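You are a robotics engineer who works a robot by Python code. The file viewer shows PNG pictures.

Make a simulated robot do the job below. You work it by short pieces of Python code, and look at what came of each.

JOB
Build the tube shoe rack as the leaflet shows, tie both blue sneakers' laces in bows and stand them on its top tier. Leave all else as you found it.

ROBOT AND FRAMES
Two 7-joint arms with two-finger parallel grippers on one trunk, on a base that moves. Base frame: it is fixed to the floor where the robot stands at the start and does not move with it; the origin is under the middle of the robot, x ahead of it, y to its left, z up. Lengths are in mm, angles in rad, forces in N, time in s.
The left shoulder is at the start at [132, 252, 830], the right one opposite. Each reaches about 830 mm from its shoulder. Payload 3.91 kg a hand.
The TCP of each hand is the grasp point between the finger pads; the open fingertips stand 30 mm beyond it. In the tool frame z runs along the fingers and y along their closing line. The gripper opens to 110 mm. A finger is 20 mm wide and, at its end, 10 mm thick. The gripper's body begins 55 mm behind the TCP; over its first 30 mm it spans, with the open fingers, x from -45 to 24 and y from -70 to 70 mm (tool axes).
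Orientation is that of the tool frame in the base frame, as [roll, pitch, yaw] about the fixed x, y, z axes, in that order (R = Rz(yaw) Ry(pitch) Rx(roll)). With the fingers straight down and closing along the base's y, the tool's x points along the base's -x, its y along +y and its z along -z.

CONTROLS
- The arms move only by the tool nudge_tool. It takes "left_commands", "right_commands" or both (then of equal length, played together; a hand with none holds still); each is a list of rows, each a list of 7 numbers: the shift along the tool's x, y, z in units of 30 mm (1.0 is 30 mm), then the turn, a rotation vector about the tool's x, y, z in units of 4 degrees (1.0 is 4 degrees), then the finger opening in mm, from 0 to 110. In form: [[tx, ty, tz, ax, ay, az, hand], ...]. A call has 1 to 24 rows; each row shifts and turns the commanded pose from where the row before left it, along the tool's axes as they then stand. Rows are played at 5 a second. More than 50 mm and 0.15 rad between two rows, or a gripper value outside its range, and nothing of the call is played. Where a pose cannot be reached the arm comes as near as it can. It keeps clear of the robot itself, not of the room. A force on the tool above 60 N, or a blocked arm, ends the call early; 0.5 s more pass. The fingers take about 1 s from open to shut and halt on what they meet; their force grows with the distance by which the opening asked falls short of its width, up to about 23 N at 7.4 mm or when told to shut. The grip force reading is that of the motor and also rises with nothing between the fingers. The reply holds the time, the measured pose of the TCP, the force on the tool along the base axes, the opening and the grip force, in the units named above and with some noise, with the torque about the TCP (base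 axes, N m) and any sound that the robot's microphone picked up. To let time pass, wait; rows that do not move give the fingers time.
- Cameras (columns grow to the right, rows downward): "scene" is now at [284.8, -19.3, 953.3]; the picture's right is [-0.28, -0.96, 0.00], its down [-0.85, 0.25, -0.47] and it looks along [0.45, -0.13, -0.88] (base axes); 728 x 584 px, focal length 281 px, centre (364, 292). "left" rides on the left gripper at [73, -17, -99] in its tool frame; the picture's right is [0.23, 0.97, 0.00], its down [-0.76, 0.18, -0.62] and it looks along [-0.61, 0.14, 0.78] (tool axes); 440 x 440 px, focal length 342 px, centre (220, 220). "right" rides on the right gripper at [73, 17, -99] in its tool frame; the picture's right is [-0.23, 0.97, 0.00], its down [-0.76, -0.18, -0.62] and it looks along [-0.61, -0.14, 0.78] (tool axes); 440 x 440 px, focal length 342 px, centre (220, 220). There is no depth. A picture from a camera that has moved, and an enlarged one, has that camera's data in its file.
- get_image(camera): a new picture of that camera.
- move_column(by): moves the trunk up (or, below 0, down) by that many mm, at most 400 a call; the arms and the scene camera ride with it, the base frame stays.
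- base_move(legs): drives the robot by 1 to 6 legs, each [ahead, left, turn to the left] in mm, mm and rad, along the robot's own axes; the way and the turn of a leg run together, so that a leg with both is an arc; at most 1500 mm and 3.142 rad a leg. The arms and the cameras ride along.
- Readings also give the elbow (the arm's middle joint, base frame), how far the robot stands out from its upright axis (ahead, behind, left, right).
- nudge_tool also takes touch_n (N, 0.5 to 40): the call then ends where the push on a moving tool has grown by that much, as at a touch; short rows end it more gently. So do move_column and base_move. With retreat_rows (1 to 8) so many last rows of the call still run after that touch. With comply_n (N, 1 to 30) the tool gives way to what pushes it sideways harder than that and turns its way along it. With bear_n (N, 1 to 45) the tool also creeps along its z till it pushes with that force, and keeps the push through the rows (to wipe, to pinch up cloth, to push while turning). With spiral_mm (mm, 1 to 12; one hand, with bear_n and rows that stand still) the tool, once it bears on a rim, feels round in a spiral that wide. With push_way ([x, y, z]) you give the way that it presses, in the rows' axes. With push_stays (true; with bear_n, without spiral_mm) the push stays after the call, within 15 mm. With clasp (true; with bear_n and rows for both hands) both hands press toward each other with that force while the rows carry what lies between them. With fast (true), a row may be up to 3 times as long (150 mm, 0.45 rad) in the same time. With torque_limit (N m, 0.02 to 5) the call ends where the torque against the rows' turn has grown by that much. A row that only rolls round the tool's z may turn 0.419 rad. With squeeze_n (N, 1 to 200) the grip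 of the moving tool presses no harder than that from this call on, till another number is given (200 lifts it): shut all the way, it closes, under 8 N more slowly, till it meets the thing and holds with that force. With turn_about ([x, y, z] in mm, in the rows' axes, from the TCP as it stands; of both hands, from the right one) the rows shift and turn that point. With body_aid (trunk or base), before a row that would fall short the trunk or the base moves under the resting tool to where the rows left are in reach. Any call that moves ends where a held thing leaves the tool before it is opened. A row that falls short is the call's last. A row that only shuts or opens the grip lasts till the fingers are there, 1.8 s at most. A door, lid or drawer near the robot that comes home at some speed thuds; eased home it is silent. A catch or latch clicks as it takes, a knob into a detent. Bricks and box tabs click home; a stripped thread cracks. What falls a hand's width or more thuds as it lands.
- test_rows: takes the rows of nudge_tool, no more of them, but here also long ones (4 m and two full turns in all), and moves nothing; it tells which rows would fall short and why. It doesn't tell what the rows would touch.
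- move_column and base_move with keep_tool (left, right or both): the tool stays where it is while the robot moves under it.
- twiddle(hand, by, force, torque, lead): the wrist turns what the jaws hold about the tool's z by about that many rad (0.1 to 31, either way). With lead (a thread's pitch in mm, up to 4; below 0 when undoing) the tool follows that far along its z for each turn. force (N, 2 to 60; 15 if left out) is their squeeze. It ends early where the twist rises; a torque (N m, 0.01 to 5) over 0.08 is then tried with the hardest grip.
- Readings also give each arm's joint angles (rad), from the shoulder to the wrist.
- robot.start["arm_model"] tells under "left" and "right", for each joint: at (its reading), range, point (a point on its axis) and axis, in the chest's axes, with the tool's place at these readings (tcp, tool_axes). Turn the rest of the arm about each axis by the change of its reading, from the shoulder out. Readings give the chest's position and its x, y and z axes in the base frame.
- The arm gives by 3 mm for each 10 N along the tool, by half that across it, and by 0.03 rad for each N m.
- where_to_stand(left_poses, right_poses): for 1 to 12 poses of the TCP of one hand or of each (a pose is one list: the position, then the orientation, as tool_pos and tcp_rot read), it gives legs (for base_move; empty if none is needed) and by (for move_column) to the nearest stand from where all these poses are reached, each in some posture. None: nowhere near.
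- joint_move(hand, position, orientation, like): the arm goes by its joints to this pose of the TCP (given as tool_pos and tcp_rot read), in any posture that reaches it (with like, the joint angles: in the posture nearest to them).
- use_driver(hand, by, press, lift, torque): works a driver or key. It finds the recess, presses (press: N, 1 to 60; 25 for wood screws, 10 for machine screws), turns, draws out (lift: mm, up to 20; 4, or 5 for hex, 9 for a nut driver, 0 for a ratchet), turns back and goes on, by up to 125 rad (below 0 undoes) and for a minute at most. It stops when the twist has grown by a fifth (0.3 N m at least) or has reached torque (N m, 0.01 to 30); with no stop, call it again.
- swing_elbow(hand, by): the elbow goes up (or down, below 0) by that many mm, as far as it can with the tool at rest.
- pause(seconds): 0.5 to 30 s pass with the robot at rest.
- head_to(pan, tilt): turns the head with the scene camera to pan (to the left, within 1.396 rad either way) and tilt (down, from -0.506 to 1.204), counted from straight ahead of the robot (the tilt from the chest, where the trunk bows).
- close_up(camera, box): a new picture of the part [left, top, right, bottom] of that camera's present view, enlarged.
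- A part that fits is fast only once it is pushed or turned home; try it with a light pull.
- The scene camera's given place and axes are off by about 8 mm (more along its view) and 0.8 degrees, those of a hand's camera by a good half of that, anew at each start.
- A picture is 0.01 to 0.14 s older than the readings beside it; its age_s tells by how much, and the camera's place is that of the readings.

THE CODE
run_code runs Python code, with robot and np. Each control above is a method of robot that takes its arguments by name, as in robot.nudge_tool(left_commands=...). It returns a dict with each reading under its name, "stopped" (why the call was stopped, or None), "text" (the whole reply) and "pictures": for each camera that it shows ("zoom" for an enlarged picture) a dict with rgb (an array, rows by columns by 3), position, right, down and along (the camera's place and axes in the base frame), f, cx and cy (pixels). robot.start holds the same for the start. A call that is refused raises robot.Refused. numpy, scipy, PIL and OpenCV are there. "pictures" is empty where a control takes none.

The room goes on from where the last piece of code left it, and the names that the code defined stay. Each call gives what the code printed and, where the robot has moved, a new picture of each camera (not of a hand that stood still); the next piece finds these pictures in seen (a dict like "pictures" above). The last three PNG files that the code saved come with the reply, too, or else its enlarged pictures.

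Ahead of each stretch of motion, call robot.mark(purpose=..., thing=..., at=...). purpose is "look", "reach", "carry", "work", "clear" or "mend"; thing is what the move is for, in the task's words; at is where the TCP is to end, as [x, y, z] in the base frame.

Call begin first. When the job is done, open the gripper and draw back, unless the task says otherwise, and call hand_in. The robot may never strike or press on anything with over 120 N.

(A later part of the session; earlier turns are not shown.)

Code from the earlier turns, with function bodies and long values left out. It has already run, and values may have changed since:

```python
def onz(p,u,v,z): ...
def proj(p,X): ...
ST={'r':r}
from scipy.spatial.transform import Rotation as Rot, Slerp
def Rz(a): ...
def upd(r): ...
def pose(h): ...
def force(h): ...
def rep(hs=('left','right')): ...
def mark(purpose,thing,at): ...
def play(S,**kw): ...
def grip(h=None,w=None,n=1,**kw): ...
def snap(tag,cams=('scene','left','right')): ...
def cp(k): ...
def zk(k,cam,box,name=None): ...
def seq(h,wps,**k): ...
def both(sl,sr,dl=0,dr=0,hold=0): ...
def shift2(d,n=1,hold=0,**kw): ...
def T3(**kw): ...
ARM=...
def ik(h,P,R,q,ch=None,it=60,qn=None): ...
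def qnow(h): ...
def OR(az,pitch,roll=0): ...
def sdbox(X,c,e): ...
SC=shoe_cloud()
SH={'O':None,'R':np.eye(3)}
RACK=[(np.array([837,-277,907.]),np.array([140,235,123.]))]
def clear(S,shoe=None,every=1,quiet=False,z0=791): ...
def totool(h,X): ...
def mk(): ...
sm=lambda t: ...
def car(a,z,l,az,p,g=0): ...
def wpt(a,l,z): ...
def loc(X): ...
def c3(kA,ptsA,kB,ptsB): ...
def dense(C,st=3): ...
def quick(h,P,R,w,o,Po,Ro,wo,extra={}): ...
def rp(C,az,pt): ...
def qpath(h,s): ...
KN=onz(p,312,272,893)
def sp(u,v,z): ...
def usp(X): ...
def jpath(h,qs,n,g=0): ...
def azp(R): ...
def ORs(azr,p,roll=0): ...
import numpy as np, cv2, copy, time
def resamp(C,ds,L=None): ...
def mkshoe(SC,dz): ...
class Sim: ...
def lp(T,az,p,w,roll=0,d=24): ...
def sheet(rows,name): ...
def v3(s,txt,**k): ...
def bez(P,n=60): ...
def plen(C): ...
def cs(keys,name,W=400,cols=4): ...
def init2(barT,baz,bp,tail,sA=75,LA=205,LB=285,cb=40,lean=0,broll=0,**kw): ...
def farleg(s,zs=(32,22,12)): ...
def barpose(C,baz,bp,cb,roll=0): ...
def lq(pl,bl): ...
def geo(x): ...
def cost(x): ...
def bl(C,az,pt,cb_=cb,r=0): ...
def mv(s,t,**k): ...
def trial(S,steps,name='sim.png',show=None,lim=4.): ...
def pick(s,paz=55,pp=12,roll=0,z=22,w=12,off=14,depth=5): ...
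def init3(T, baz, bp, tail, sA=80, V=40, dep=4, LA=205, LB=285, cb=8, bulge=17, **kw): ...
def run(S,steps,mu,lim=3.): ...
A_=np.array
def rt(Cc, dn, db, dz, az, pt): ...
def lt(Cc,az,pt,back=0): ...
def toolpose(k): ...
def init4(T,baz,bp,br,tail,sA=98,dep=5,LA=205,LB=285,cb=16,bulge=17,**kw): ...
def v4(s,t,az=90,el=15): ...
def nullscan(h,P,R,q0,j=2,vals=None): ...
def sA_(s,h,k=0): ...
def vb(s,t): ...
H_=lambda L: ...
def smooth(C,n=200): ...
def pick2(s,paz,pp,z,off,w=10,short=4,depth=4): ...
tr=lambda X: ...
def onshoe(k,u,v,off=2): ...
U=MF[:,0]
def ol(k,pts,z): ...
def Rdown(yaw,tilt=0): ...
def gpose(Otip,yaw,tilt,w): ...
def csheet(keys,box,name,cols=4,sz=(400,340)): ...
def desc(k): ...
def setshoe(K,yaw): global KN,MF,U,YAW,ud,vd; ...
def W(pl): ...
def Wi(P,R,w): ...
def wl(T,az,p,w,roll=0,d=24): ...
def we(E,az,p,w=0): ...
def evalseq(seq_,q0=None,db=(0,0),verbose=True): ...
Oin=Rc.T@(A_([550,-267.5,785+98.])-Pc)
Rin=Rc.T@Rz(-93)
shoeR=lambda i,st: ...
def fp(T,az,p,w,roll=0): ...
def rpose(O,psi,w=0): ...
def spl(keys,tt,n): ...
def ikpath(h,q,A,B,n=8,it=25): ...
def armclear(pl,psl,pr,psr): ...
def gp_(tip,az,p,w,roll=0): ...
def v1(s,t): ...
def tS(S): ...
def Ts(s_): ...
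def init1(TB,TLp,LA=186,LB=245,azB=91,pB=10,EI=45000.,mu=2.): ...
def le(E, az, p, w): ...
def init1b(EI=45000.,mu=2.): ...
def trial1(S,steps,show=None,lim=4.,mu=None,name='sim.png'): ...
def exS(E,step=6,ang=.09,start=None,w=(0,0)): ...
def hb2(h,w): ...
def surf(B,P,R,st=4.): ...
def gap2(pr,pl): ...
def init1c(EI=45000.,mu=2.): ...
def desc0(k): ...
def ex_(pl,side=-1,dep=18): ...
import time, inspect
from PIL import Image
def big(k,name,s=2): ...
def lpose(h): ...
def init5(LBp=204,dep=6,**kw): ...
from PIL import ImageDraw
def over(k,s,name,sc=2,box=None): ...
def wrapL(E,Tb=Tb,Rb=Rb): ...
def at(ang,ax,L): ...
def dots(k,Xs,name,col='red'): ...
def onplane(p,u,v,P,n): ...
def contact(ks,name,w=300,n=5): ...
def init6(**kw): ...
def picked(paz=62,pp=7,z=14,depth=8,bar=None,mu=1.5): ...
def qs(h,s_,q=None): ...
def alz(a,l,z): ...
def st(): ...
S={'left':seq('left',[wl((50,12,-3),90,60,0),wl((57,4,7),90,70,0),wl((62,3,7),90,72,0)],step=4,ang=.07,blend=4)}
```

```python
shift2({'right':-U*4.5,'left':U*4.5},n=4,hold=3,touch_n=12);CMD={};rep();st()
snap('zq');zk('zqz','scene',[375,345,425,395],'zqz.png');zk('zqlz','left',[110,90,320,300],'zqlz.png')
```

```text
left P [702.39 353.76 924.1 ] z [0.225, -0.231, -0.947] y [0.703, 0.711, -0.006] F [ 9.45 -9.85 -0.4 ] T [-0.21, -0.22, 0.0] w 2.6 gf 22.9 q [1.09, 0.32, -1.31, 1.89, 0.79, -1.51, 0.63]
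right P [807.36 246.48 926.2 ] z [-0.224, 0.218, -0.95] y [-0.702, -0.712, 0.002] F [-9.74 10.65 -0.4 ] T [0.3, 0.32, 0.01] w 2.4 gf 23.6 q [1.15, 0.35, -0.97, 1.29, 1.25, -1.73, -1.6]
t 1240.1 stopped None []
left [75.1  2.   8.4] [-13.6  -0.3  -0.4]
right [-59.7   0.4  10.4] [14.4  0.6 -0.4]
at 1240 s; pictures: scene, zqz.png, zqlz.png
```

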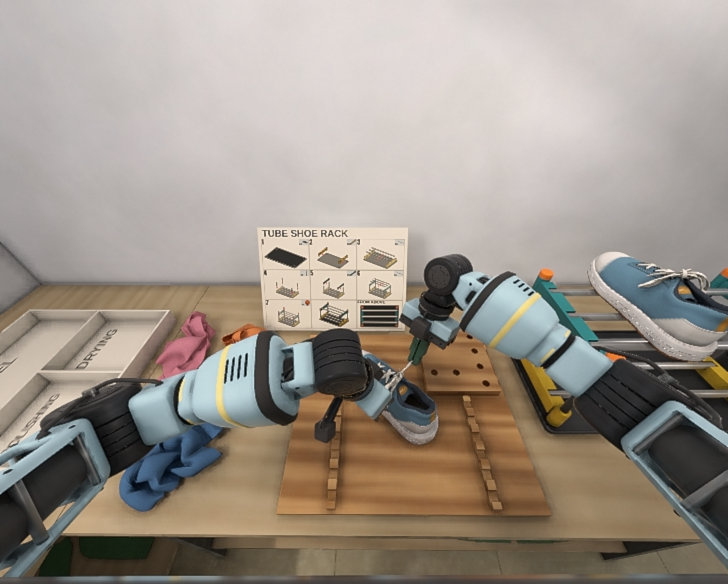

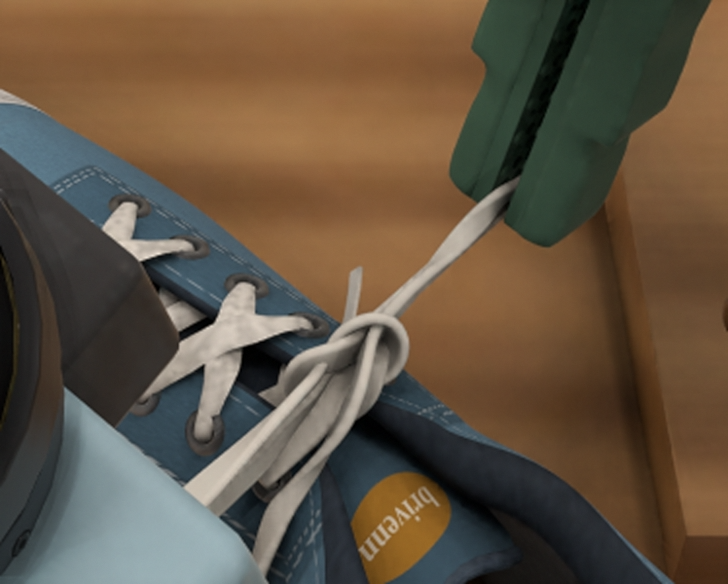

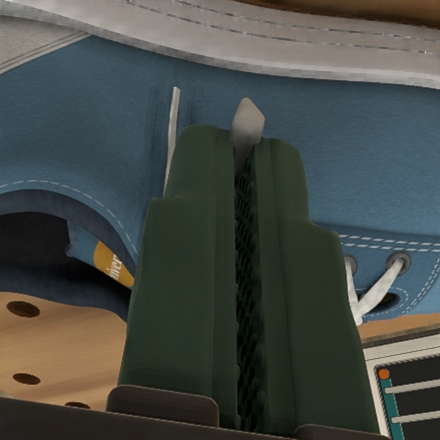

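```python
for z in(4,0,-4,-8): print(z,usp(onz(cp('zqz'),357,268,KN[2]+z)))
shift2({'right':U*8,'left':-U*7},n=3,hold=1);CMD={};st()
mark('clear','lace of the right blue sneaker',wl((-48,14,36),-70,66,12,0)[0])
grip('right',12)
P,R=pose('right');T0=usp(P+24*R[:,2])
S={'right':seq('right',[wl(T0+[-4,0,14],-88,72,12,0),wl((-50,16,34),-90,66,12,0)],step=7,ang=.08,blend=5)};b=clear(S,every=1);tS(S)
play(S,touch_n=4);rep();st()
snap('zr');zk('zrz','scene',[375,340,425,390],'zrz.png');zk('zrrz','right',[120,40,330,250],'zrrz.png')
```

```text
4 [-24.1  13.4   4. ]
0 [-26.3  14.9   0. ]
-4 [-28.6  16.4  -4. ]
-8 [-30.9  17.9  -8. ]
left [72.3  2.   5.7] [-0.3 -0.3 -0.2]
right [-58.   -0.5  10.1] [ 0.7  0.1 -0.7]
arms 142.9@0  | fingers 103.6@6 ltipa/tipa | hand-arm 137.9@6 rdark | hands 93.7@0 ldark/dark | r_armz 231.7@0  | r_bench 183.2@0 body | r_jmarg 23.4@6  | r_shoe 106.5@0 body | r_tipbench 106.6@0 tipa | r_tipshoe 30.0@0 tipa | rack 61.5@2 rarm
every row is in reach
left P [704.79 351.33 921.5 ] z [0.214, -0.221, -0.952] y [0.705, 0.709, -0.006] F [0.13 0.05 0.2 ] T [-0.0, 0.01, -0.01] w 2.6 gf 22.7 q [1.1, 0.31, -1.31, 1.87, 0.8, -1.51, 0.62]
right P [814.16 263.17 948.5 ] z [-0.286, 0.286, -0.914] y [-0.708, -0.706, 0.0] F [-0.33  0.48 -0.9 ] T [-0.04, 0.04, 0.02] w 11.5 gf 0.1 q [1.18, 0.3, -0.93, 1.2, 1.32, -1.77, -1.61]
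t 1244.1 stopped None []
left [72.1  2.   5.7] [-0.1  0.1  0.2]
right [-50.5  17.1  33.6] [ 0.6  0.1 -0.9]
at 1244 s; pictures: scene, right, zrz.png, zrrz.png
```

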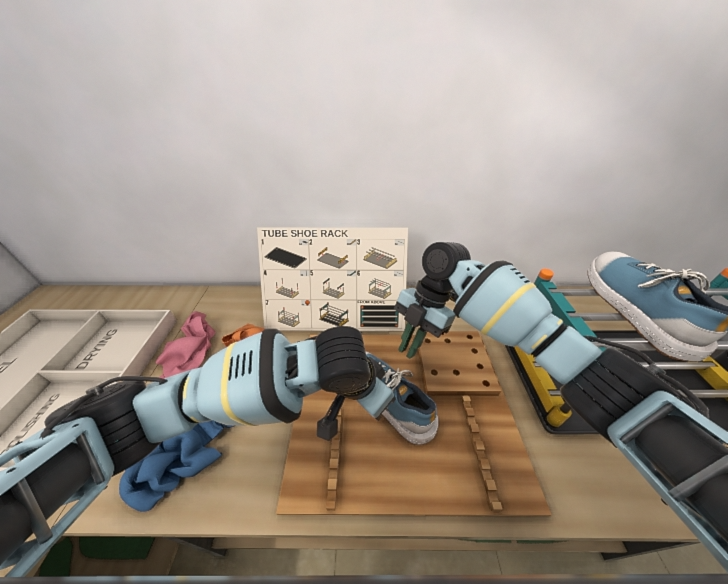

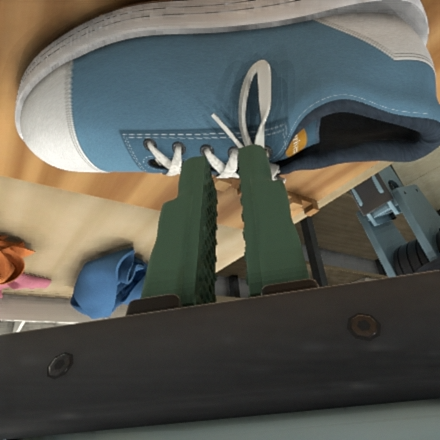

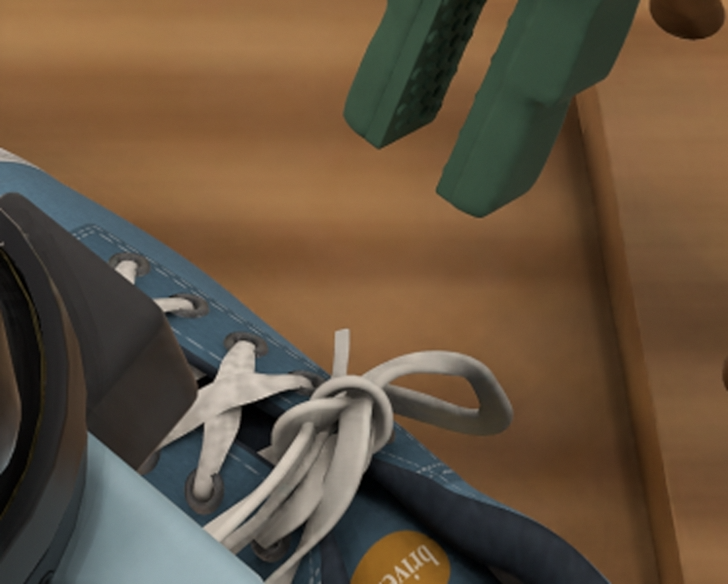

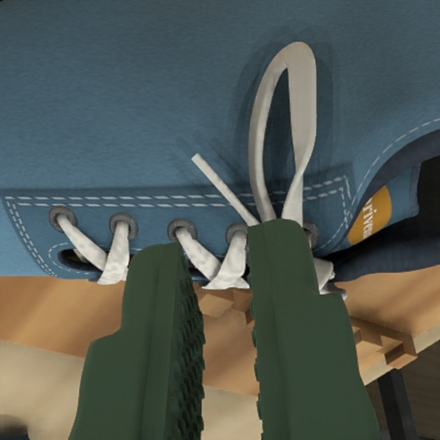

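```python
X,e=T3(zrz=(342,330),zrrz=(195,156));TE=usp(X);print('end',TE,e)
X=c3('zrz',[(341,350),(340,372)],'zrrz',[(195,156),(255,224),(270,240)]);TB=usp(X);print(TB)
print('apex',usp(T3(zrz=(503,425),zrrz=(298,48))[0]))
print('toe strand',usp(c3('zrrz',[(268,215),(259,180),(258,130),(266,85),(285,55)],'zrz',[(370,378),(410,362),(450,360),(480,378),(500,410)])))
print('heel strand',usp(c3('zrrz',[(292,215),(298,170),(304,120),(304,70)],'zrz',[(390,400),(430,410),(470,422),(500,425)])))
for a,b in[((308,380),(238,237)),((245,343),(181,231)),((190,303),(123,224)),((130,263),(62,217))]: X,e=T3(zrz=a,zrrz=b);print('eyelet',usp(X),e)
zk('zrrz2','right',[190,95,290,195],'zrrz2.png')
d=SC+[0,0,0];X=usp(SC@SH['R'].T+SH['O'])
for u in(-15,-20,-25,-30,-35,-40): m=(abs(X[:,0]-u)<2.5)&(abs(X[:,1]-15)<8);print(u,X[m,2].max() if m.any() else None)
```

```text
end [-33.7  23.6 -17.7] [0.7, 0.7]
res [0.0, 0.0]
[[-24.7  16.6  -8. ]
 [-18.1  11.9  -3. ]]
apex [-46.8  -6.5 -31.4]
res [1.8, 0.0, 0.0, 0.0, 0.0]
toe strand [[-21.8   8.4  -4.3]
 [-26.5   9.8 -11.7]
 [-38.    7.7 -16.8]
 [-45.9   3.9 -22. ]
 [-48.8  -1.7 -26.9]]
res [1.6, 0.0, 0.0, 0.0]
heel strand [[-20.5   2.5  -3.8]
 [-27.2  -0.1 -11.5]
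 [-35.   -3.7 -19.7]
 [-42.3  -5.6 -28.1]]
eyelet [-14.1  17.1  -5.8] [1.1, 1.1]
eyelet [-14.7  32.6 -11.1] [0.7, 0.7]
eyelet [-16.6  48.2 -16.2] [0.7, 0.7]
eyelet [-18.2  65.3 -22. ] [0.7, 0.7]
-15 -5.0
-20 -6.2
-25 -11.4
-30 -19.0
-35 -28.4
-40 -39.2
at 1244 s; pictures: zrrz2.png
```

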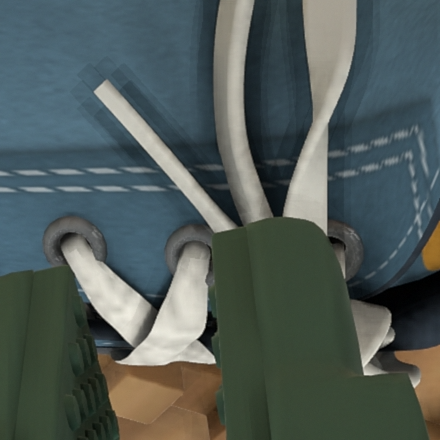

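```python
CMD={}
P,R=pose('left');T0=usp(P+24*R[:,2])
mark('clear','lace of the right blue sneaker',wl((120,30,110),90,66,14)[0])
grip('left',14)
S={'left':seq('left',[wl(T0+[5,0,18],90,72,14),wl((105,25,75),90,66,14),wl((150,70,130),90,62,14)],step=16,ang=.08,blend=10)};b=clear(S,every=1);tS(S)
play(S,touch_n=4);rep();st()
snap('zs');zk('zsz','scene',[365,345,430,410],'zsz.png');zk('zslz','left',[100,30,320,250],'zslz.png');zk('zsz2','scene',[320,330,460,460],'zsz2.png')
print(Oin,Rin,RACK)
```

```text
arms 153.1@0  | fingers 104.0@0 rtipa/tipa | hand-arm 143.8@0 rdark | hands 100.6@0 rdark/dark | l_armz 211.6@0  | l_bench 182.9@0 body | l_jmarg 23.0@11  | l_shoe 114.3@0 body | l_tipbench 106.8@0 tipa | l_tipshoe 43.0@0 tipb | rack 72.1@0 rarm
every row is in reach
left P [ 695.52  456.09 1045.7 ] z [0.332, -0.33, -0.884] y [0.709, 0.705, 0.003] F [ 0.94 -0.1  -0.4 ] T [0.03, -0.06, -0.03] w 14.5 gf 0.0 q [1.17, 0.67, -1.07, 2.28, 1.0, -1.54, 0.6]
right P [814.07 263.21 948.4 ] z [-0.286, 0.286, -0.914] y [-0.708, -0.706, 0.0] F [ 0.52 -0.79  0.4 ] T [0.03, 0.03, 0.0] w 11.5 gf 0.0 q [1.18, 0.3, -0.93, 1.2, 1.32, -1.77, -1.61]
t 1252.5 stopped None []
left [148.8  69.6 131.5] [-0.7  0.6 -0.4]
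right [-50.4  17.   33.5] [-0.9 -0.2  0.4]
[ 52.14  -0.03 -42.54] [[-0.97  0.    0.24]
 [-0.    1.    0.  ]
 [-0.24 -0.   -0.97]] [(array([ 837., -277.,  907.]), array([140., 235., 123.])), (array([662., 120., 799.]), array([98.,  8.,  8.])), (array([662., 425., 799.]), array([98.,  8.,  8.])), (array([870., 126., 801.]), array([91., 88., 10.])), (array([ 856., -200., 1072.]), array([150.,  62.,  57.]))]
at 1253 s; pictures: scene, left, zsz.png, zslz.png, zsz2.png
```

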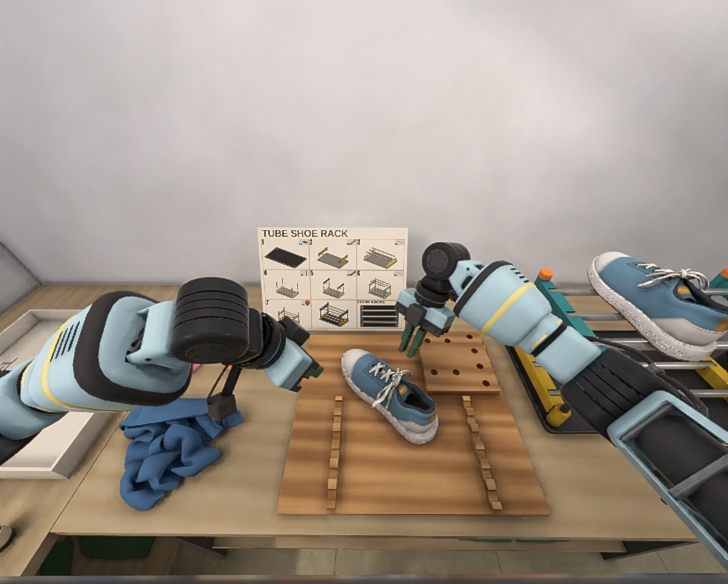

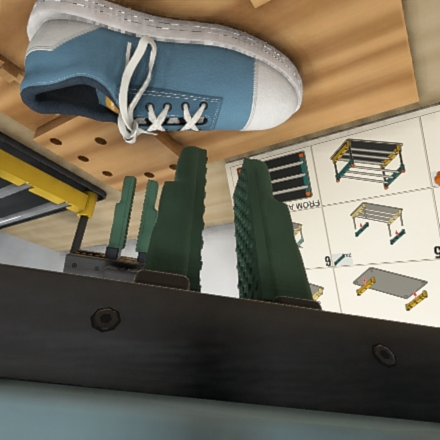

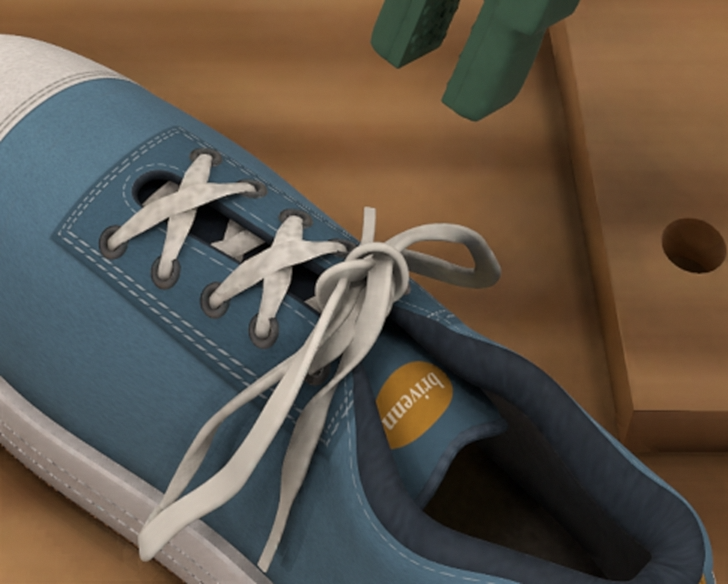

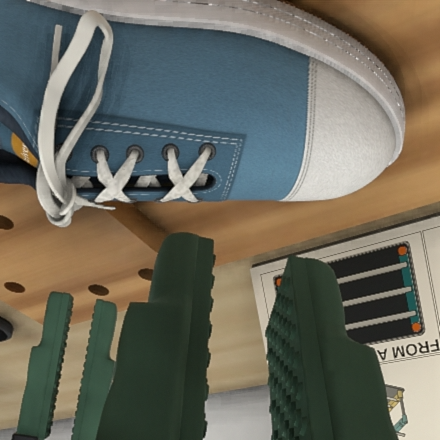

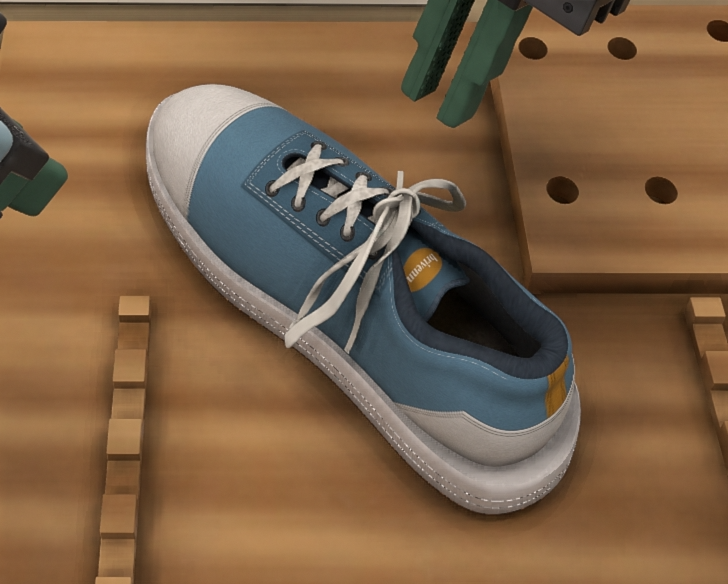

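```python
print('B loop apex',usp(T3(zsz=(148,550),zslz=(97,15))[0]),'A tail end',usp(T3(zsz=(266,568),zslz=(58,27))[0]))
print('knot',usp(T3(zsz=(365,270),zslz=(58,205))[0]))
ey=[((316,375),(62,160)),((263,331),(100,154)),((214,300),(135,154)),((166,272),(171,153)),((113,243),(207,151))]
EL=np.array([usp(T3(zsz=a,zslz=b)[0]) for a,b in ey]);print(EL)
# sole outline on the near (+u) side, top edge of the sole seen by the scene camera
p=cp('zsz2')
for uv in[(150,165),(165,215),(200,262),(245,302),(290,336),(340,375),(400,440),(450,500),(495,515),(550,495),(580,430)]:
    print(uv,usp(onz(p,*uv,793)),usp(onz(p,*uv,806)))
zk('zsrz','right',[0,0,440,200],'zsrz.png')
print(ARM['right'].keys());print(ST['all']['chest position'] if 'chest position' in ST['all'] else ST['all'].keys())
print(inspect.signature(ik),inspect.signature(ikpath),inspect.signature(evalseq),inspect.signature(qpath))
```

```text
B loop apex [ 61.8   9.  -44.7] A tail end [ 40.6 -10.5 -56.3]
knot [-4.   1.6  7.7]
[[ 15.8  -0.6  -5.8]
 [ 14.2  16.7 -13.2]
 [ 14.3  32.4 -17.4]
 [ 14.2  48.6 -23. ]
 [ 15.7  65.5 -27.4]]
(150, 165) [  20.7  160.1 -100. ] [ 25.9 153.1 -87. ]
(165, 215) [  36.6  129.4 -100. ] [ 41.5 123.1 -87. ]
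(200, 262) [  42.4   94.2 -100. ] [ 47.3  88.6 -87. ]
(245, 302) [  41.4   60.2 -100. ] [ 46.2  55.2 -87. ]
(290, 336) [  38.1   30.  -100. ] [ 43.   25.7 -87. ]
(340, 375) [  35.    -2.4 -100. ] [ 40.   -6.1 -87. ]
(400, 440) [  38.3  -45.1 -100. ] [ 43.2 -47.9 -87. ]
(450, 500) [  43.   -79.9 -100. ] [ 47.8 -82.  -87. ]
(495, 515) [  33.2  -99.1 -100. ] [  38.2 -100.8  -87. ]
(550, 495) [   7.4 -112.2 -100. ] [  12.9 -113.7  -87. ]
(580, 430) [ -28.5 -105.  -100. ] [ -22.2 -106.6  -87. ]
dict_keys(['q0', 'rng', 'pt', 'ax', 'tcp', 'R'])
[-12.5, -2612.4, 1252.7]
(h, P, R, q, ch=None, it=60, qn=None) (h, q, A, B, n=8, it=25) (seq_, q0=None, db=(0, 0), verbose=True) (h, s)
at 1253 s; pictures: zsrz.png
```

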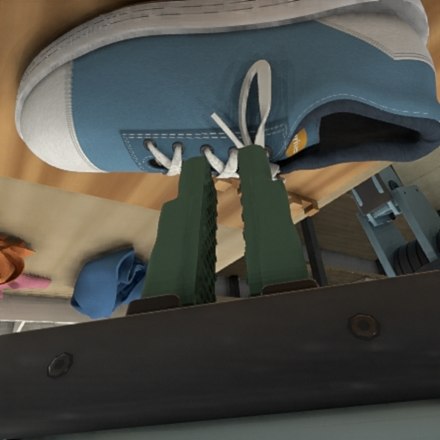

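```python
def edge_overlay(k,name,z,us,sc=2):
    p=cp(k);a=np.array(p['rgb']).astype(np.uint8);im=Image.fromarray(a).resize((int(a.shape[1]*sc),int(a.shape[0]*sc)),Image.LANCZOS);d=ImageDraw.Draw(im)
    for u,c in zip(us,('red','yellow','cyan')):
        for v in range(-20,101,20):
            uv=proj(p,sp(u,v,z-KN[2]))*sc;r=4 if v==40 else 2;d.ellipse([uv[0]-r,uv[1]-r,uv[0]+r,uv[1]+r],fill=c)
    im.save(name)
edge_overlay('zgr','a_r.png',791,(-44,-49,-54));edge_overlay('znl','a_l.png',791,(44,49,54))
def shift_ik(P,R,dy,q):   # arm model with the base moved by dy
    return ik('right',P-[0,dy,0],R,q,it=80)
q0=qnow('right')
for dy in(0,-200,-260,-320):
    for tip,yaw,tl in[((783,317,806),45,-14),((855,-350,1031),0,-14),((855,-350,1075),0,-14),((780,-200,1170),0,-14),((740,-200,1170),0,-10),((780,-200,1185),0,-6),((610,-200,1075),90,-14),((610,-200,900),90,-14)]:
        P,R,_=gpose(tip,yaw,tl,0);q,e,ps=shift_ik(P,R,dy,q0);print(dy,tip,yaw,tl,np.round(q,2),round(e,1))
```

```text
0 (783, 317, 806) 45 -14 [ 1.08 -0.02 -1.07  0.96  0.76 -1.77  0.04] 0.3
0 (855, -350, 1031) 0 -14 [ 1.8   0.69 -0.78  0.03  0.43 -1.78 -0.77] 141.2
0 (855, -350, 1075) 0 -14 [ 1.88  0.69 -0.82  0.03  0.42 -1.84 -0.78] 143.4
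0 (780, -200, 1170) 0 -14 [ 2.1   0.94 -1.77  0.84  1.64 -2.01 -0.12] 2.2
0 (740, -200, 1170) 0 -10 [ 2.11  1.15 -1.67  1.18  1.63 -2.01  0.03] 2.3
0 (780, -200, 1185) 0 -6 [ 2.02  1.04 -1.5   1.01  1.52 -2.01 -0.04] 1.3
0 (610, -200, 1075) 90 -14 [ 0.76  1.83 -0.63  2.05  1.52 -1.53 -1.24] 0.0
0 (610, -200, 900) 90 -14 [ 0.48  1.64 -0.79  1.96  1.2  -1.2  -1.08] 0.4
-200 (783, 317, 806) 45 -14 [ 1.29 -0.4  -1.18  0.05  0.81 -1.49 -0.01] 255.5
-200 (855, -350, 1031) 0 -14 [ 1.59  0.6  -0.88  0.45  0.91 -1.94 -0.25] 0.0
-200 (855, -350, 1075) 0 -14 [ 1.68  0.59 -0.92  0.43  0.92 -1.99 -0.26] 0.1
-200 (780, -200, 1170) 0 -14 [ 2.01  0.87 -1.57  1.36  1.83 -2.01  0.56] 0.9
-200 (740, -200, 1170) 0 -10 [ 1.94  1.01 -1.42  1.62  1.81 -2.01  0.69] 0.9
-200 (780, -200, 1185) 0 -6 [ 1.93  0.92 -1.37  1.48  1.72 -2.01  0.61] 0.9
-200 (610, -200, 1075) 90 -14 [ 1.35  1.28 -0.98  2.39  1.52 -2.01 -0.52] 0.9
-200 (610, -200, 900) 90 -14 [ 0.69  1.19 -0.88  2.29  0.97 -1.76 -0.6 ] 0.2
-260 (783, 317, 806) 45 -14 [ 1.29 -0.4  -1.19  0.03  0.79 -1.51  0.07] 347.1
-260 (855, -350, 1031) 0 -14 [ 1.5   0.65 -0.92  0.78  1.08 -2.01  0.02] 0.8
-260 (855, -350, 1075) 0 -14 [ 1.66  0.68 -1.16  0.77  1.28 -2.01  0.05] 0.9
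-260 (780, -200, 1170) 0 -14 [ 1.95  0.78 -1.48  1.41  1.85 -2.01  0.72] 1.0
-260 (740, -200, 1170) 0 -10 [ 1.88  0.9  -1.34  1.67  1.83 -2.01  0.86] 1.0
-260 (780, -200, 1185) 0 -6 [ 1.89  0.82 -1.32  1.53  1.74 -2.01  0.77] 1.0
-260 (610, -200, 1075) 90 -14 [ 1.54  1.09 -1.19  2.41  1.59 -2.01 -0.28] 0.8
-260 (610, -200, 900) 90 -14 [ 0.77  0.99 -0.96  2.31  0.93 -1.91 -0.47] 0.1
-320 (783, 317, 806) 45 -14 [ 1.29 -0.4  -1.22  0.03  0.79 -1.53  0.15] 431.2
-320 (855, -350, 1031) 0 -14 [ 1.5   0.64 -1.01  0.94  1.22 -2.01  0.22] 0.8
-320 (855, -350, 1075) 0 -14 [ 1.66  0.67 -1.21  0.93  1.39 -2.01  0.25] 0.8
-320 (780, -200, 1170) 0 -14 [ 1.91  0.66 -1.41  1.43  1.85 -2.01  0.86] 0.9
-320 (740, -200, 1170) 0 -10 [ 1.84  0.77 -1.28  1.68  1.84 -2.01  1.01] 0.8
-320 (780, -200, 1185) 0 -6 [ 1.86  0.7  -1.27  1.55  1.75 -2.01  0.91] 0.9
-320 (610, -200, 1075) 90 -14 [ 1.61  0.88 -1.27  2.39  1.64 -2.01 -0.07] 0.7
-320 (610, -200, 900) 90 -14 [ 0.87  0.81 -1.08  2.29  0.92 -2.01 -0.32] 0.8
at 1253 s; pictures: a_r.png, a_l.png
```

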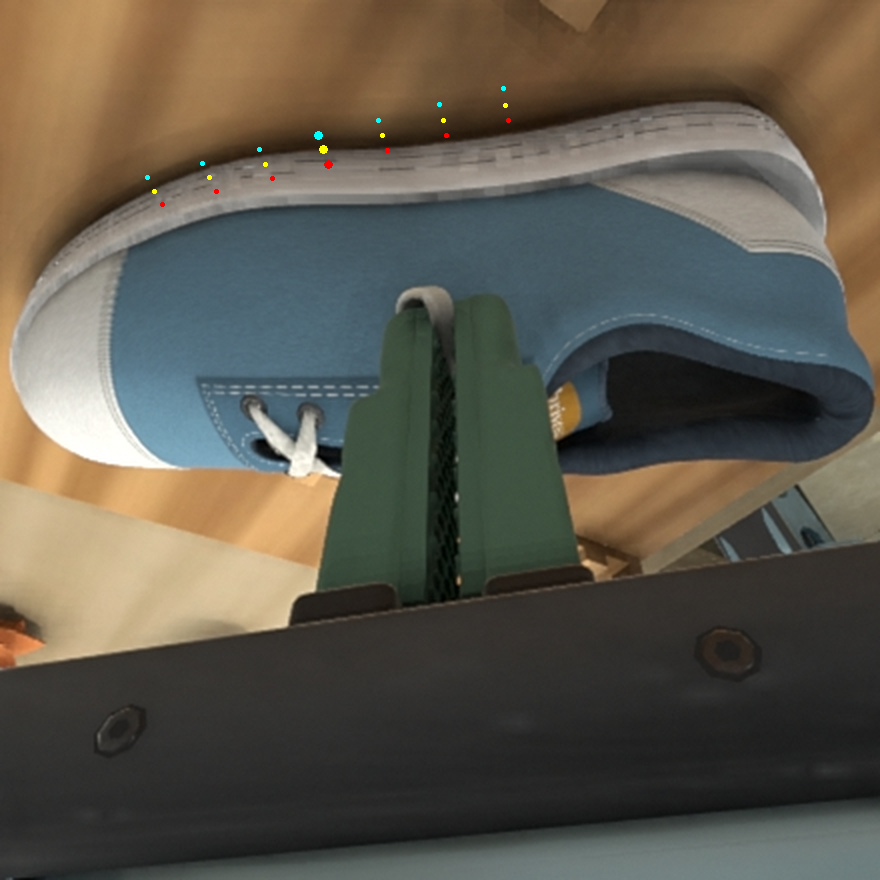

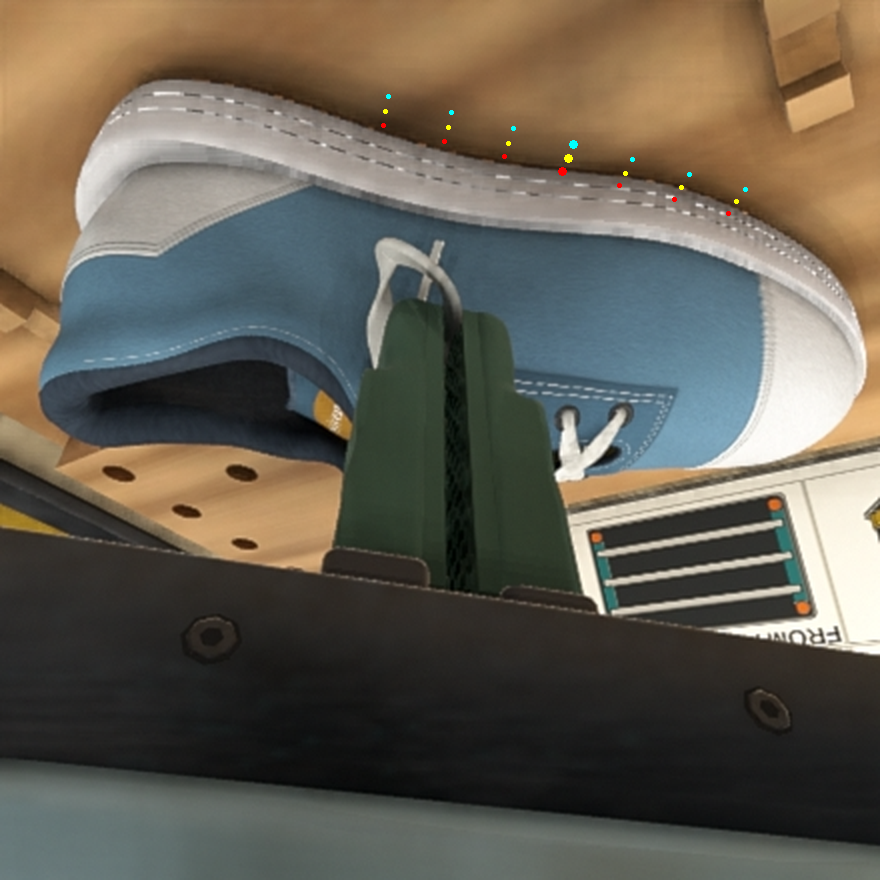

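```python
print('shoe top above sole',(SC@SH['R'].T+SH['O'])[:,2].max()-791)
tipG=sp(-1,34,0);tipG[2]=806;print(tipG)
TL=-12
G0=gpose(tipG,45,TL,110);zt=G0[1][:,2]
pre=gpose(tipG-zt*105,45,TL,110)
CMD={}
def show(wps,name=''):
    s_=seq('right',wps,step=35,ang=.13,blend=0);q,e=qs('right',s_);print(name,len(s_),'err',round(max(e),1),'q6min',q[:,5].min().round(2),'q4min',q[:,3].min().round(2),np.round(q[-1],2));tS({'right':s_});return s_
clear({'right':[pre,G0]})
for x,y,z,tl in[(790,-150,1180,TL+4),(770,-150,1180,TL+4),(800,-140,1185,TL+7)]:
    show([pre,G0,gpose(tipG+[0,0,60],45,TL,0),gpose((760,150,1000),25,TL,0),gpose((760,10,1110),8,TL+3,0),gpose((x-5,-70,z-4),0,tl,0),gpose((x,y,z),0,tl,0)],str((x,y,z,tl)))
# the same arm poses as they will be after a 200 mm side-step
show([pre,gpose((760,150,1000),25,TL,0),gpose((760,10,1110),8,TL+3,0),gpose((790,-150,1180),0,TL+4,0),gpose((835,-150,1110),0,TL+1,0),gpose((855,-150,1060),0,TL,0),gpose((855,-150,1029),0,TL,0)],'place')
```

```text
shoe top above sole 101.0
[784.25 317.03 806.  ]
arms 151.0@0  | fingers 74.5@0 rfina/tipb | hand-arm 79.8@1 ltipb | hands 68.1@0 ltipa/body | r_armz 172.3@1  | r_bench 92.9@1 body | r_jmarg 6.2@0  | r_shoe 10.5@1 body | r_tipbench 12.9@1 tipa | r_tipshoe 2.9@1 tipa | rack 46.1@1 rtipa
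(790, -150, 1180, -8) 36 err 1.3 q6min -2.01 q4min 1.04 [ 2.03  1.   -1.55  1.09  1.6  -2.01  0.11]
every row is in reach
(770, -150, 1180, -8) 36 err 1.7 q6min -2.01 q4min 1.04 [ 2.05  1.07 -1.57  1.21  1.64 -2.01  0.16]
every row is in reach
(800, -140, 1185, -5) 36 err 1.0 q6min -2.01 q4min 1.04 [ 1.97  0.99 -1.43  1.12  1.55 -2.01  0.14]
every row is in reach
place 35 err 1.4 q6min -2.01 q4min 0.58 [ 1.74  0.71 -1.57  0.58  1.54 -1.77 -0.13]
every row is in reach
at 1253 s; pictures: scene
```

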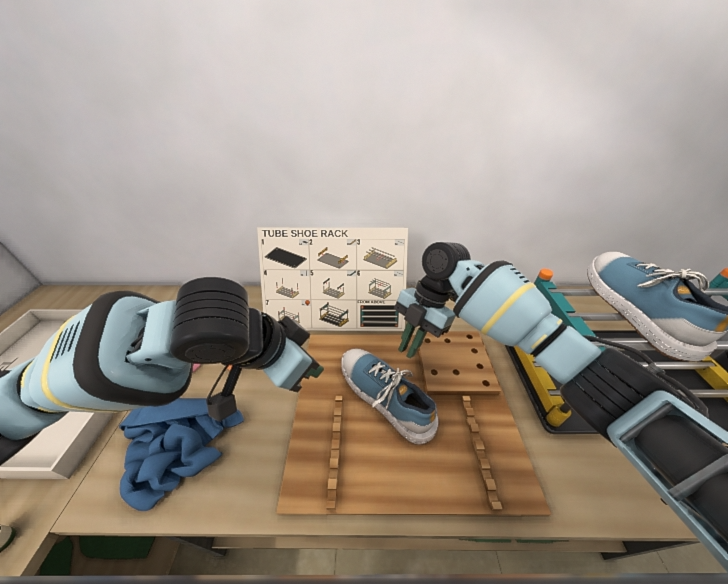

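```python
CMD={}
mark('reach','right blue sneaker',G0[0])
sr=seq('right',[gpose(sp(-30,42,56),10,-4,70),gpose(tipG-zt*125,45,TL,110),gpose(tipG-zt*40,45,TL,110)],step=22,ang=.12,blend=15)
Pl,Rl=pose('left')
sl=seq('left',[(A_([610,590,1090.]),OR(-35,55,0),60)],step=22,ang=.1)
S=both(sl,sr);b=clear(S,every=1);tS(S);print(len(sl),len(sr),np.round(Rl[:,2],2),np.round(sl[-1][1][:,2],2),np.round(Rl[:,1],2),np.round(sl[-1][1][:,1],2))
```

```text
arms 294.0@0  | fingers 212.6@0 rtipb/tipb | hand-arm 226.4@27 ltipb | hands 190.2@0 rdark/tipb | l_armz 263.7@0  | l_bench 280.7@0 cam | l_jmarg 0.0@4  | l_shoe 268.1@0 body | l_tipbench 226.5@0 tipb | l_tipshoe 193.1@0 tipb | r_armz 211.3@28  | r_bench 132.1@28 body | r_jmarg 1.9@19  | r_shoe 50.3@28 body | r_tipbench 52.0@28 tipa | r_tipshoe 11.7@28 tipa | rack 54.7@28 rtipa
left hand would fall short: row 3, 4, 5, 6, 7, 8, 9, 10, 11, 12, 13, 14, 15 (row 3: joint 4 at its end (1 is at the shoulder); short by 38.0 mm and 0.052 rad; the last pose is in reach with the trunk moved by -250.0 mm; with body_aid the robot looks for a place from which the rows are in reach)
9 29 [ 0.33 -0.33 -0.88] [ 0.47 -0.33 -0.82] [0.71 0.7  0.  ] [0.57 0.82 0.  ]
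at 1253 s; pictures: scene
```

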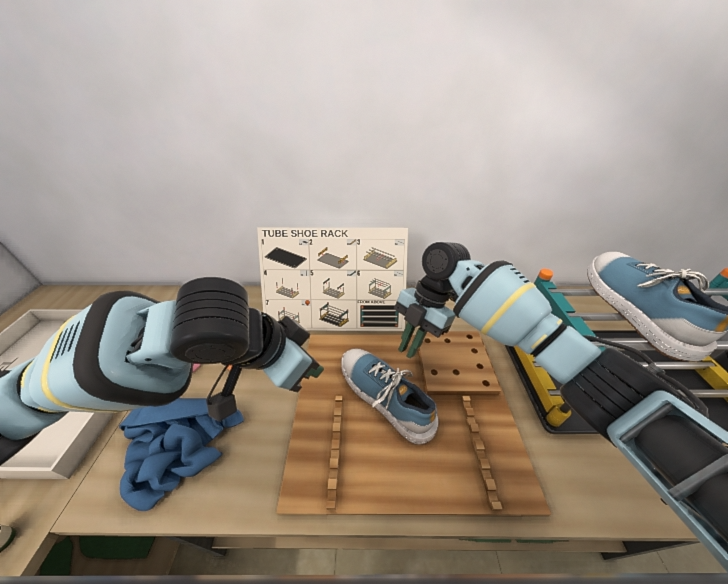

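```python
sl=seq('left',[(A_([735,590,1010.]),OR(-25,58,0),60)],step=22,ang=.1)
S=both(sl,sr);b=clear(S,every=1);tS(S)
assert b['l_jmarg'][0]>5 and b['hands'][0]>50
play(S,touch_n=5);rep()
snap('zt');zk('ztz','scene',[320,310,460,450],'ztz.png')
```

```text
arms 213.3@24  | fingers 144.3@24 rfina/tipb | hand-arm 155.8@27 lbody | hands 136.6@26 rbody/tipb | l_armz 262.1@0  | l_bench 233.7@7 cam | l_jmarg 21.8@2  | l_shoe 259.7@0 body | l_tipbench 188.3@28 tipb | l_tipshoe 186.3@0 tipb | r_armz 211.3@28  | r_bench 132.1@28 body | r_jmarg 1.9@19  | r_shoe 50.3@28 body | r_tipbench 52.0@28 tipa | r_tipshoe 11.7@28 tipa | rack 54.7@28 rtipa
every row is in reach
left P [ 735.44  589.08 1008.7 ] z [0.476, -0.224, -0.85] y [0.424, 0.905, -0.001] F [ 0.57  0.29 -1.  ] T [-0.02, 0.05, -0.01] w 60.9 gf 0.1 q [0.97, 1.02, -0.95, 2.26, 0.9, -1.3, 0.66]
right P [793.87 326.98 873.5 ] z [-0.15, -0.138, -0.979] y [-0.708, 0.706, 0.008] F [ 0.53  0.2  -0.8 ] T [0.0, 0.0, 0.03] w 109.8 gf 0.1 q [1.26, 0.08, -1.35, 1.07, 1.11, -1.69, 0.18]
t 1266.7 stopped None []
at 1267 s; pictures: scene, right, left, ztz.png
```

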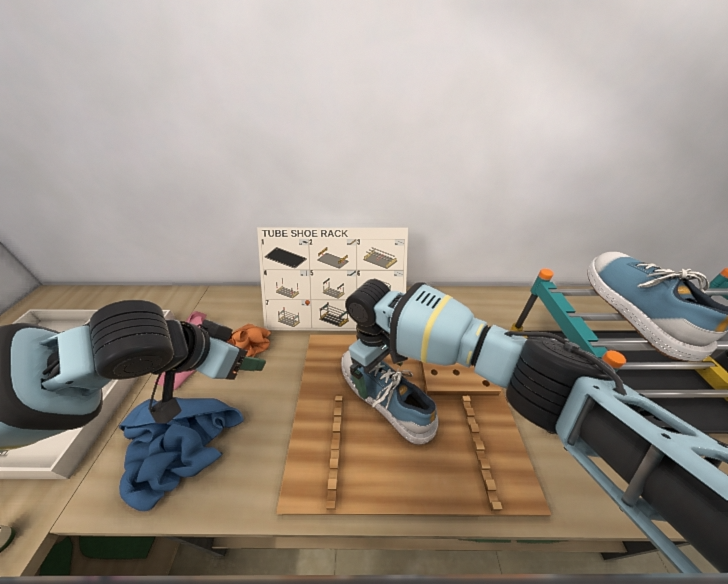

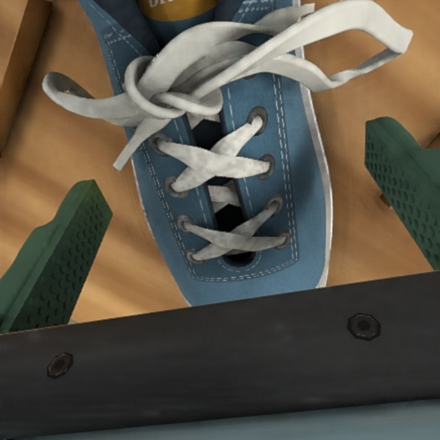

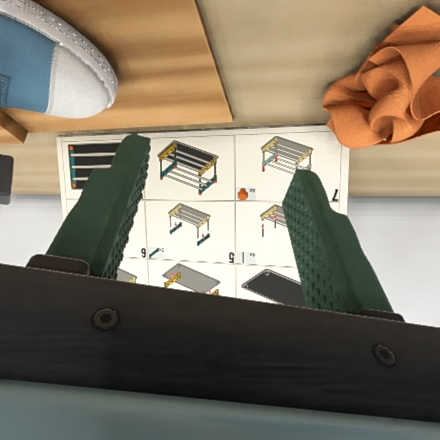

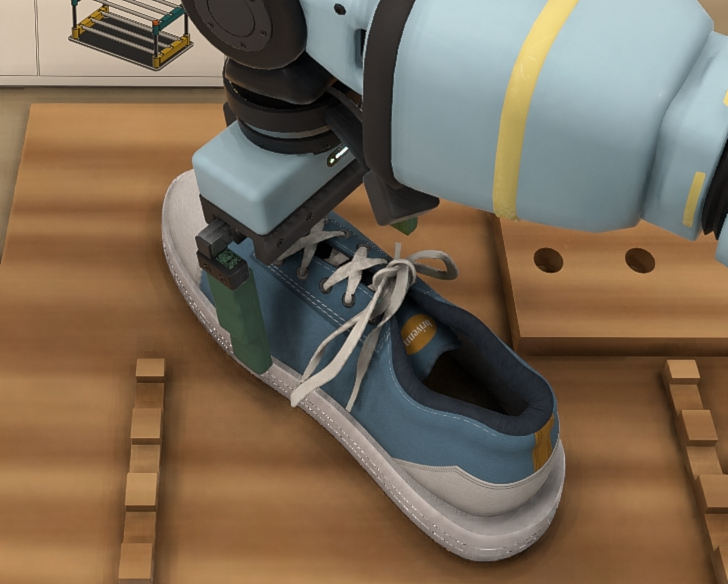

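```python
zk('ztrz','right',[30,0,430,220],'ztrz.png')
p=cp('ztr')
for uv,z in[((160,145),884),((258,120),884),((176,187),879),((265,165),879),((185,226),874),((276,205),874),((329,200),812),((331,235),812),((143,205),812),((153,237),812)]: print(uv,np.round(totool('right',onz(p,*uv,z)),1),usp(onz(p,*uv,z)))
```

```text
(160, 145) [ 31.8 -15.7  -4.2] [-16.6  17.6  -9. ]
(258, 120) [32.6 13.9 -3.8] [13.  16.6 -9. ]
(176, 187) [ 15.6 -16.1  -2.5] [-16.9  33.1 -14. ]
(265, 165) [16.8 13.7 -2. ] [ 12.8  31.8 -14. ]
(185, 226) [ -2.1 -18.5  -1.1] [-19.3  50.2 -19. ]
(276, 205) [-0.6 15.1 -0.5] [ 14.3  48.6 -19. ]
(329, 200) [-44.6  44.8  53.9] [ 44.6  80.4 -81. ]
(331, 235) [-66.   44.1  49.5] [ 43.9 102.3 -81. ]
(143, 205) [-26.8 -55.4  56.8] [-55.7  62.6 -81. ]
(153, 237) [-47.1 -56.3  52.5] [-56.5  83.3 -81. ]
at 1267 s; pictures: ztrz.png
```

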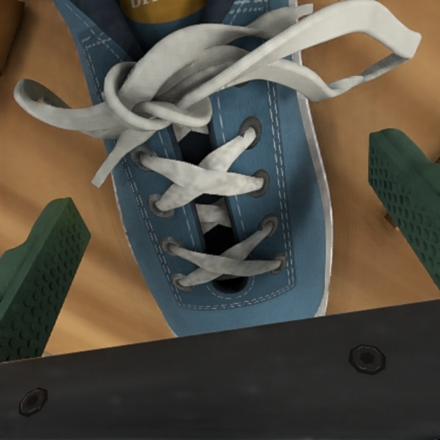

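```python
CMD={}
tipG=sp(-2.3,34,0);tipG[2]=806;G0=gpose(tipG,45,TL,110)
S={'right':seq('right',[G0],step=7)};play(S,touch_n=4);rep(('right',))
P,R=pose('right');print('tips',(P+30*R[:,2]).round(1))
if abs((P+30*R[:,2])[2]-806)<3:
    grip('right',0);rep(('right',))
snap('zu');zk('zuz','scene',[320,310,460,450],'zuz.png')
```

```text
right P [789.36 319.81 836.8 ] z [-0.141, -0.151, -0.978] y [-0.708, 0.706, -0.006] F [-0.05  0.13 -0.4 ] T [0.02, 0.01, 0.01] w 109.8 gf 0.1 q [1.22, 0.07, -1.38, 1.02, 1.06, -1.62, 0.16]
t 1268.9 stopped None []
tips [785.1 315.3 807.4]
right P [789.5  319.64 836.6 ] z [-0.139, -0.15, -0.979] y [-0.707, 0.707, -0.007] F [0.23 1.22 0.4 ] T [0.01, -0.09, 0.0] w 97.6 gf 22.9 q [1.22, 0.07, -1.38, 1.02, 1.06, -1.62, 0.16]
t 1269.8 stopped None []
at 1270 s; pictures: scene, right, zuz.png
```

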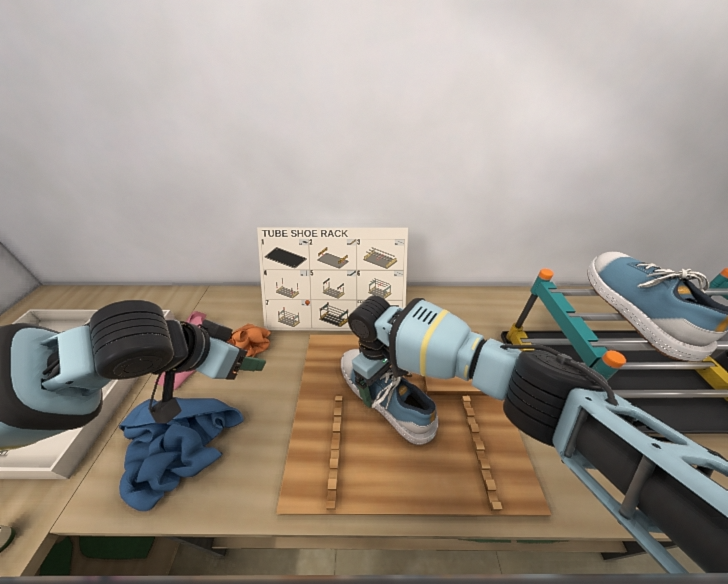

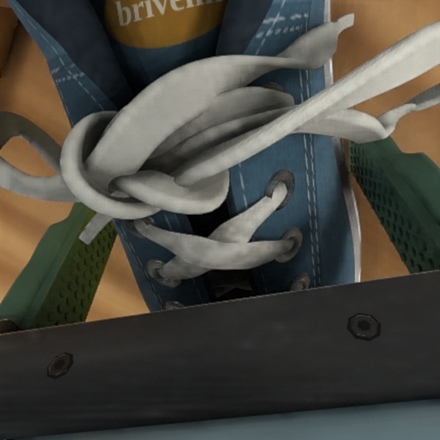

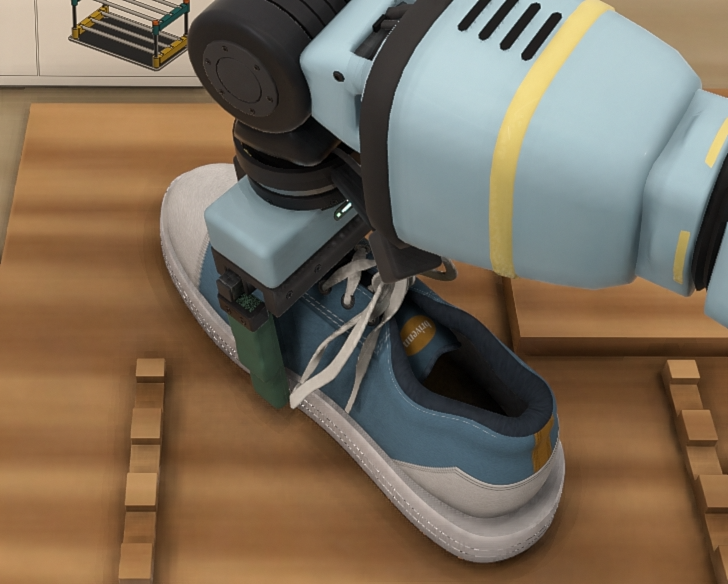

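```python
CMD={}
P,R=pose('right');SCW=SC@SH['R'].T+SH['O'];SCT=(SCW-P)@R;tip0=P+30*R[:,2]
Oin2=(A_([KN[0],KN[1],791.])-P)@R;Rin2=R.T@Rz(45)   # sole point under the knot, and the shoe's axes, in the tool
def spose(X,psi,pitch=0,w=0):
    Rs=Rz(psi)@Rot.from_euler('y',-pitch,degrees=True).as_matrix();Rt=Rs@Rin2.T
    return (A_(X,float)-Rt@(Oin2+Rin2@A_([34.,0,0])),Rt,w)   # X: sole point under the grip
def shoeclear(s_,boxes=RACK):
    o=[]
    for P,R,w in s_:
        X=SCT@R.T+P;o.append([round(float(sdbox(X,c,e).min())) for c,e in boxes])
    return np.array(o)
X0=sp(0,34,0);X0[2]=791
mark('carry','right blue sneaker',spose((855,-350,1016),0)[0])
S={'right':seq('right',[spose(X0+[0,0,45],45)],step=12)};play(S);rep(('right',))
r=upd(robot.pause(seconds=.5));print(force('right'))
snap('zv');zk('zvz','scene',[320,300,460,440],'zvz.png')
```

```text
right P [791.01 321.25 881.8 ] z [-0.138, -0.15, -0.979] y [-0.706, 0.708, -0.008] F [-0.69  0.43 -3.3 ] T [0.07, -0.06, 0.01] w 97.6 gf 22.4 q [1.26, 0.1, -1.34, 1.13, 1.09, -1.72, 0.21]
t 1271.3 stopped None []
[-0.13 -0.05 -3.2 ]
at 1272 s; pictures: scene, right, zvz.png
```

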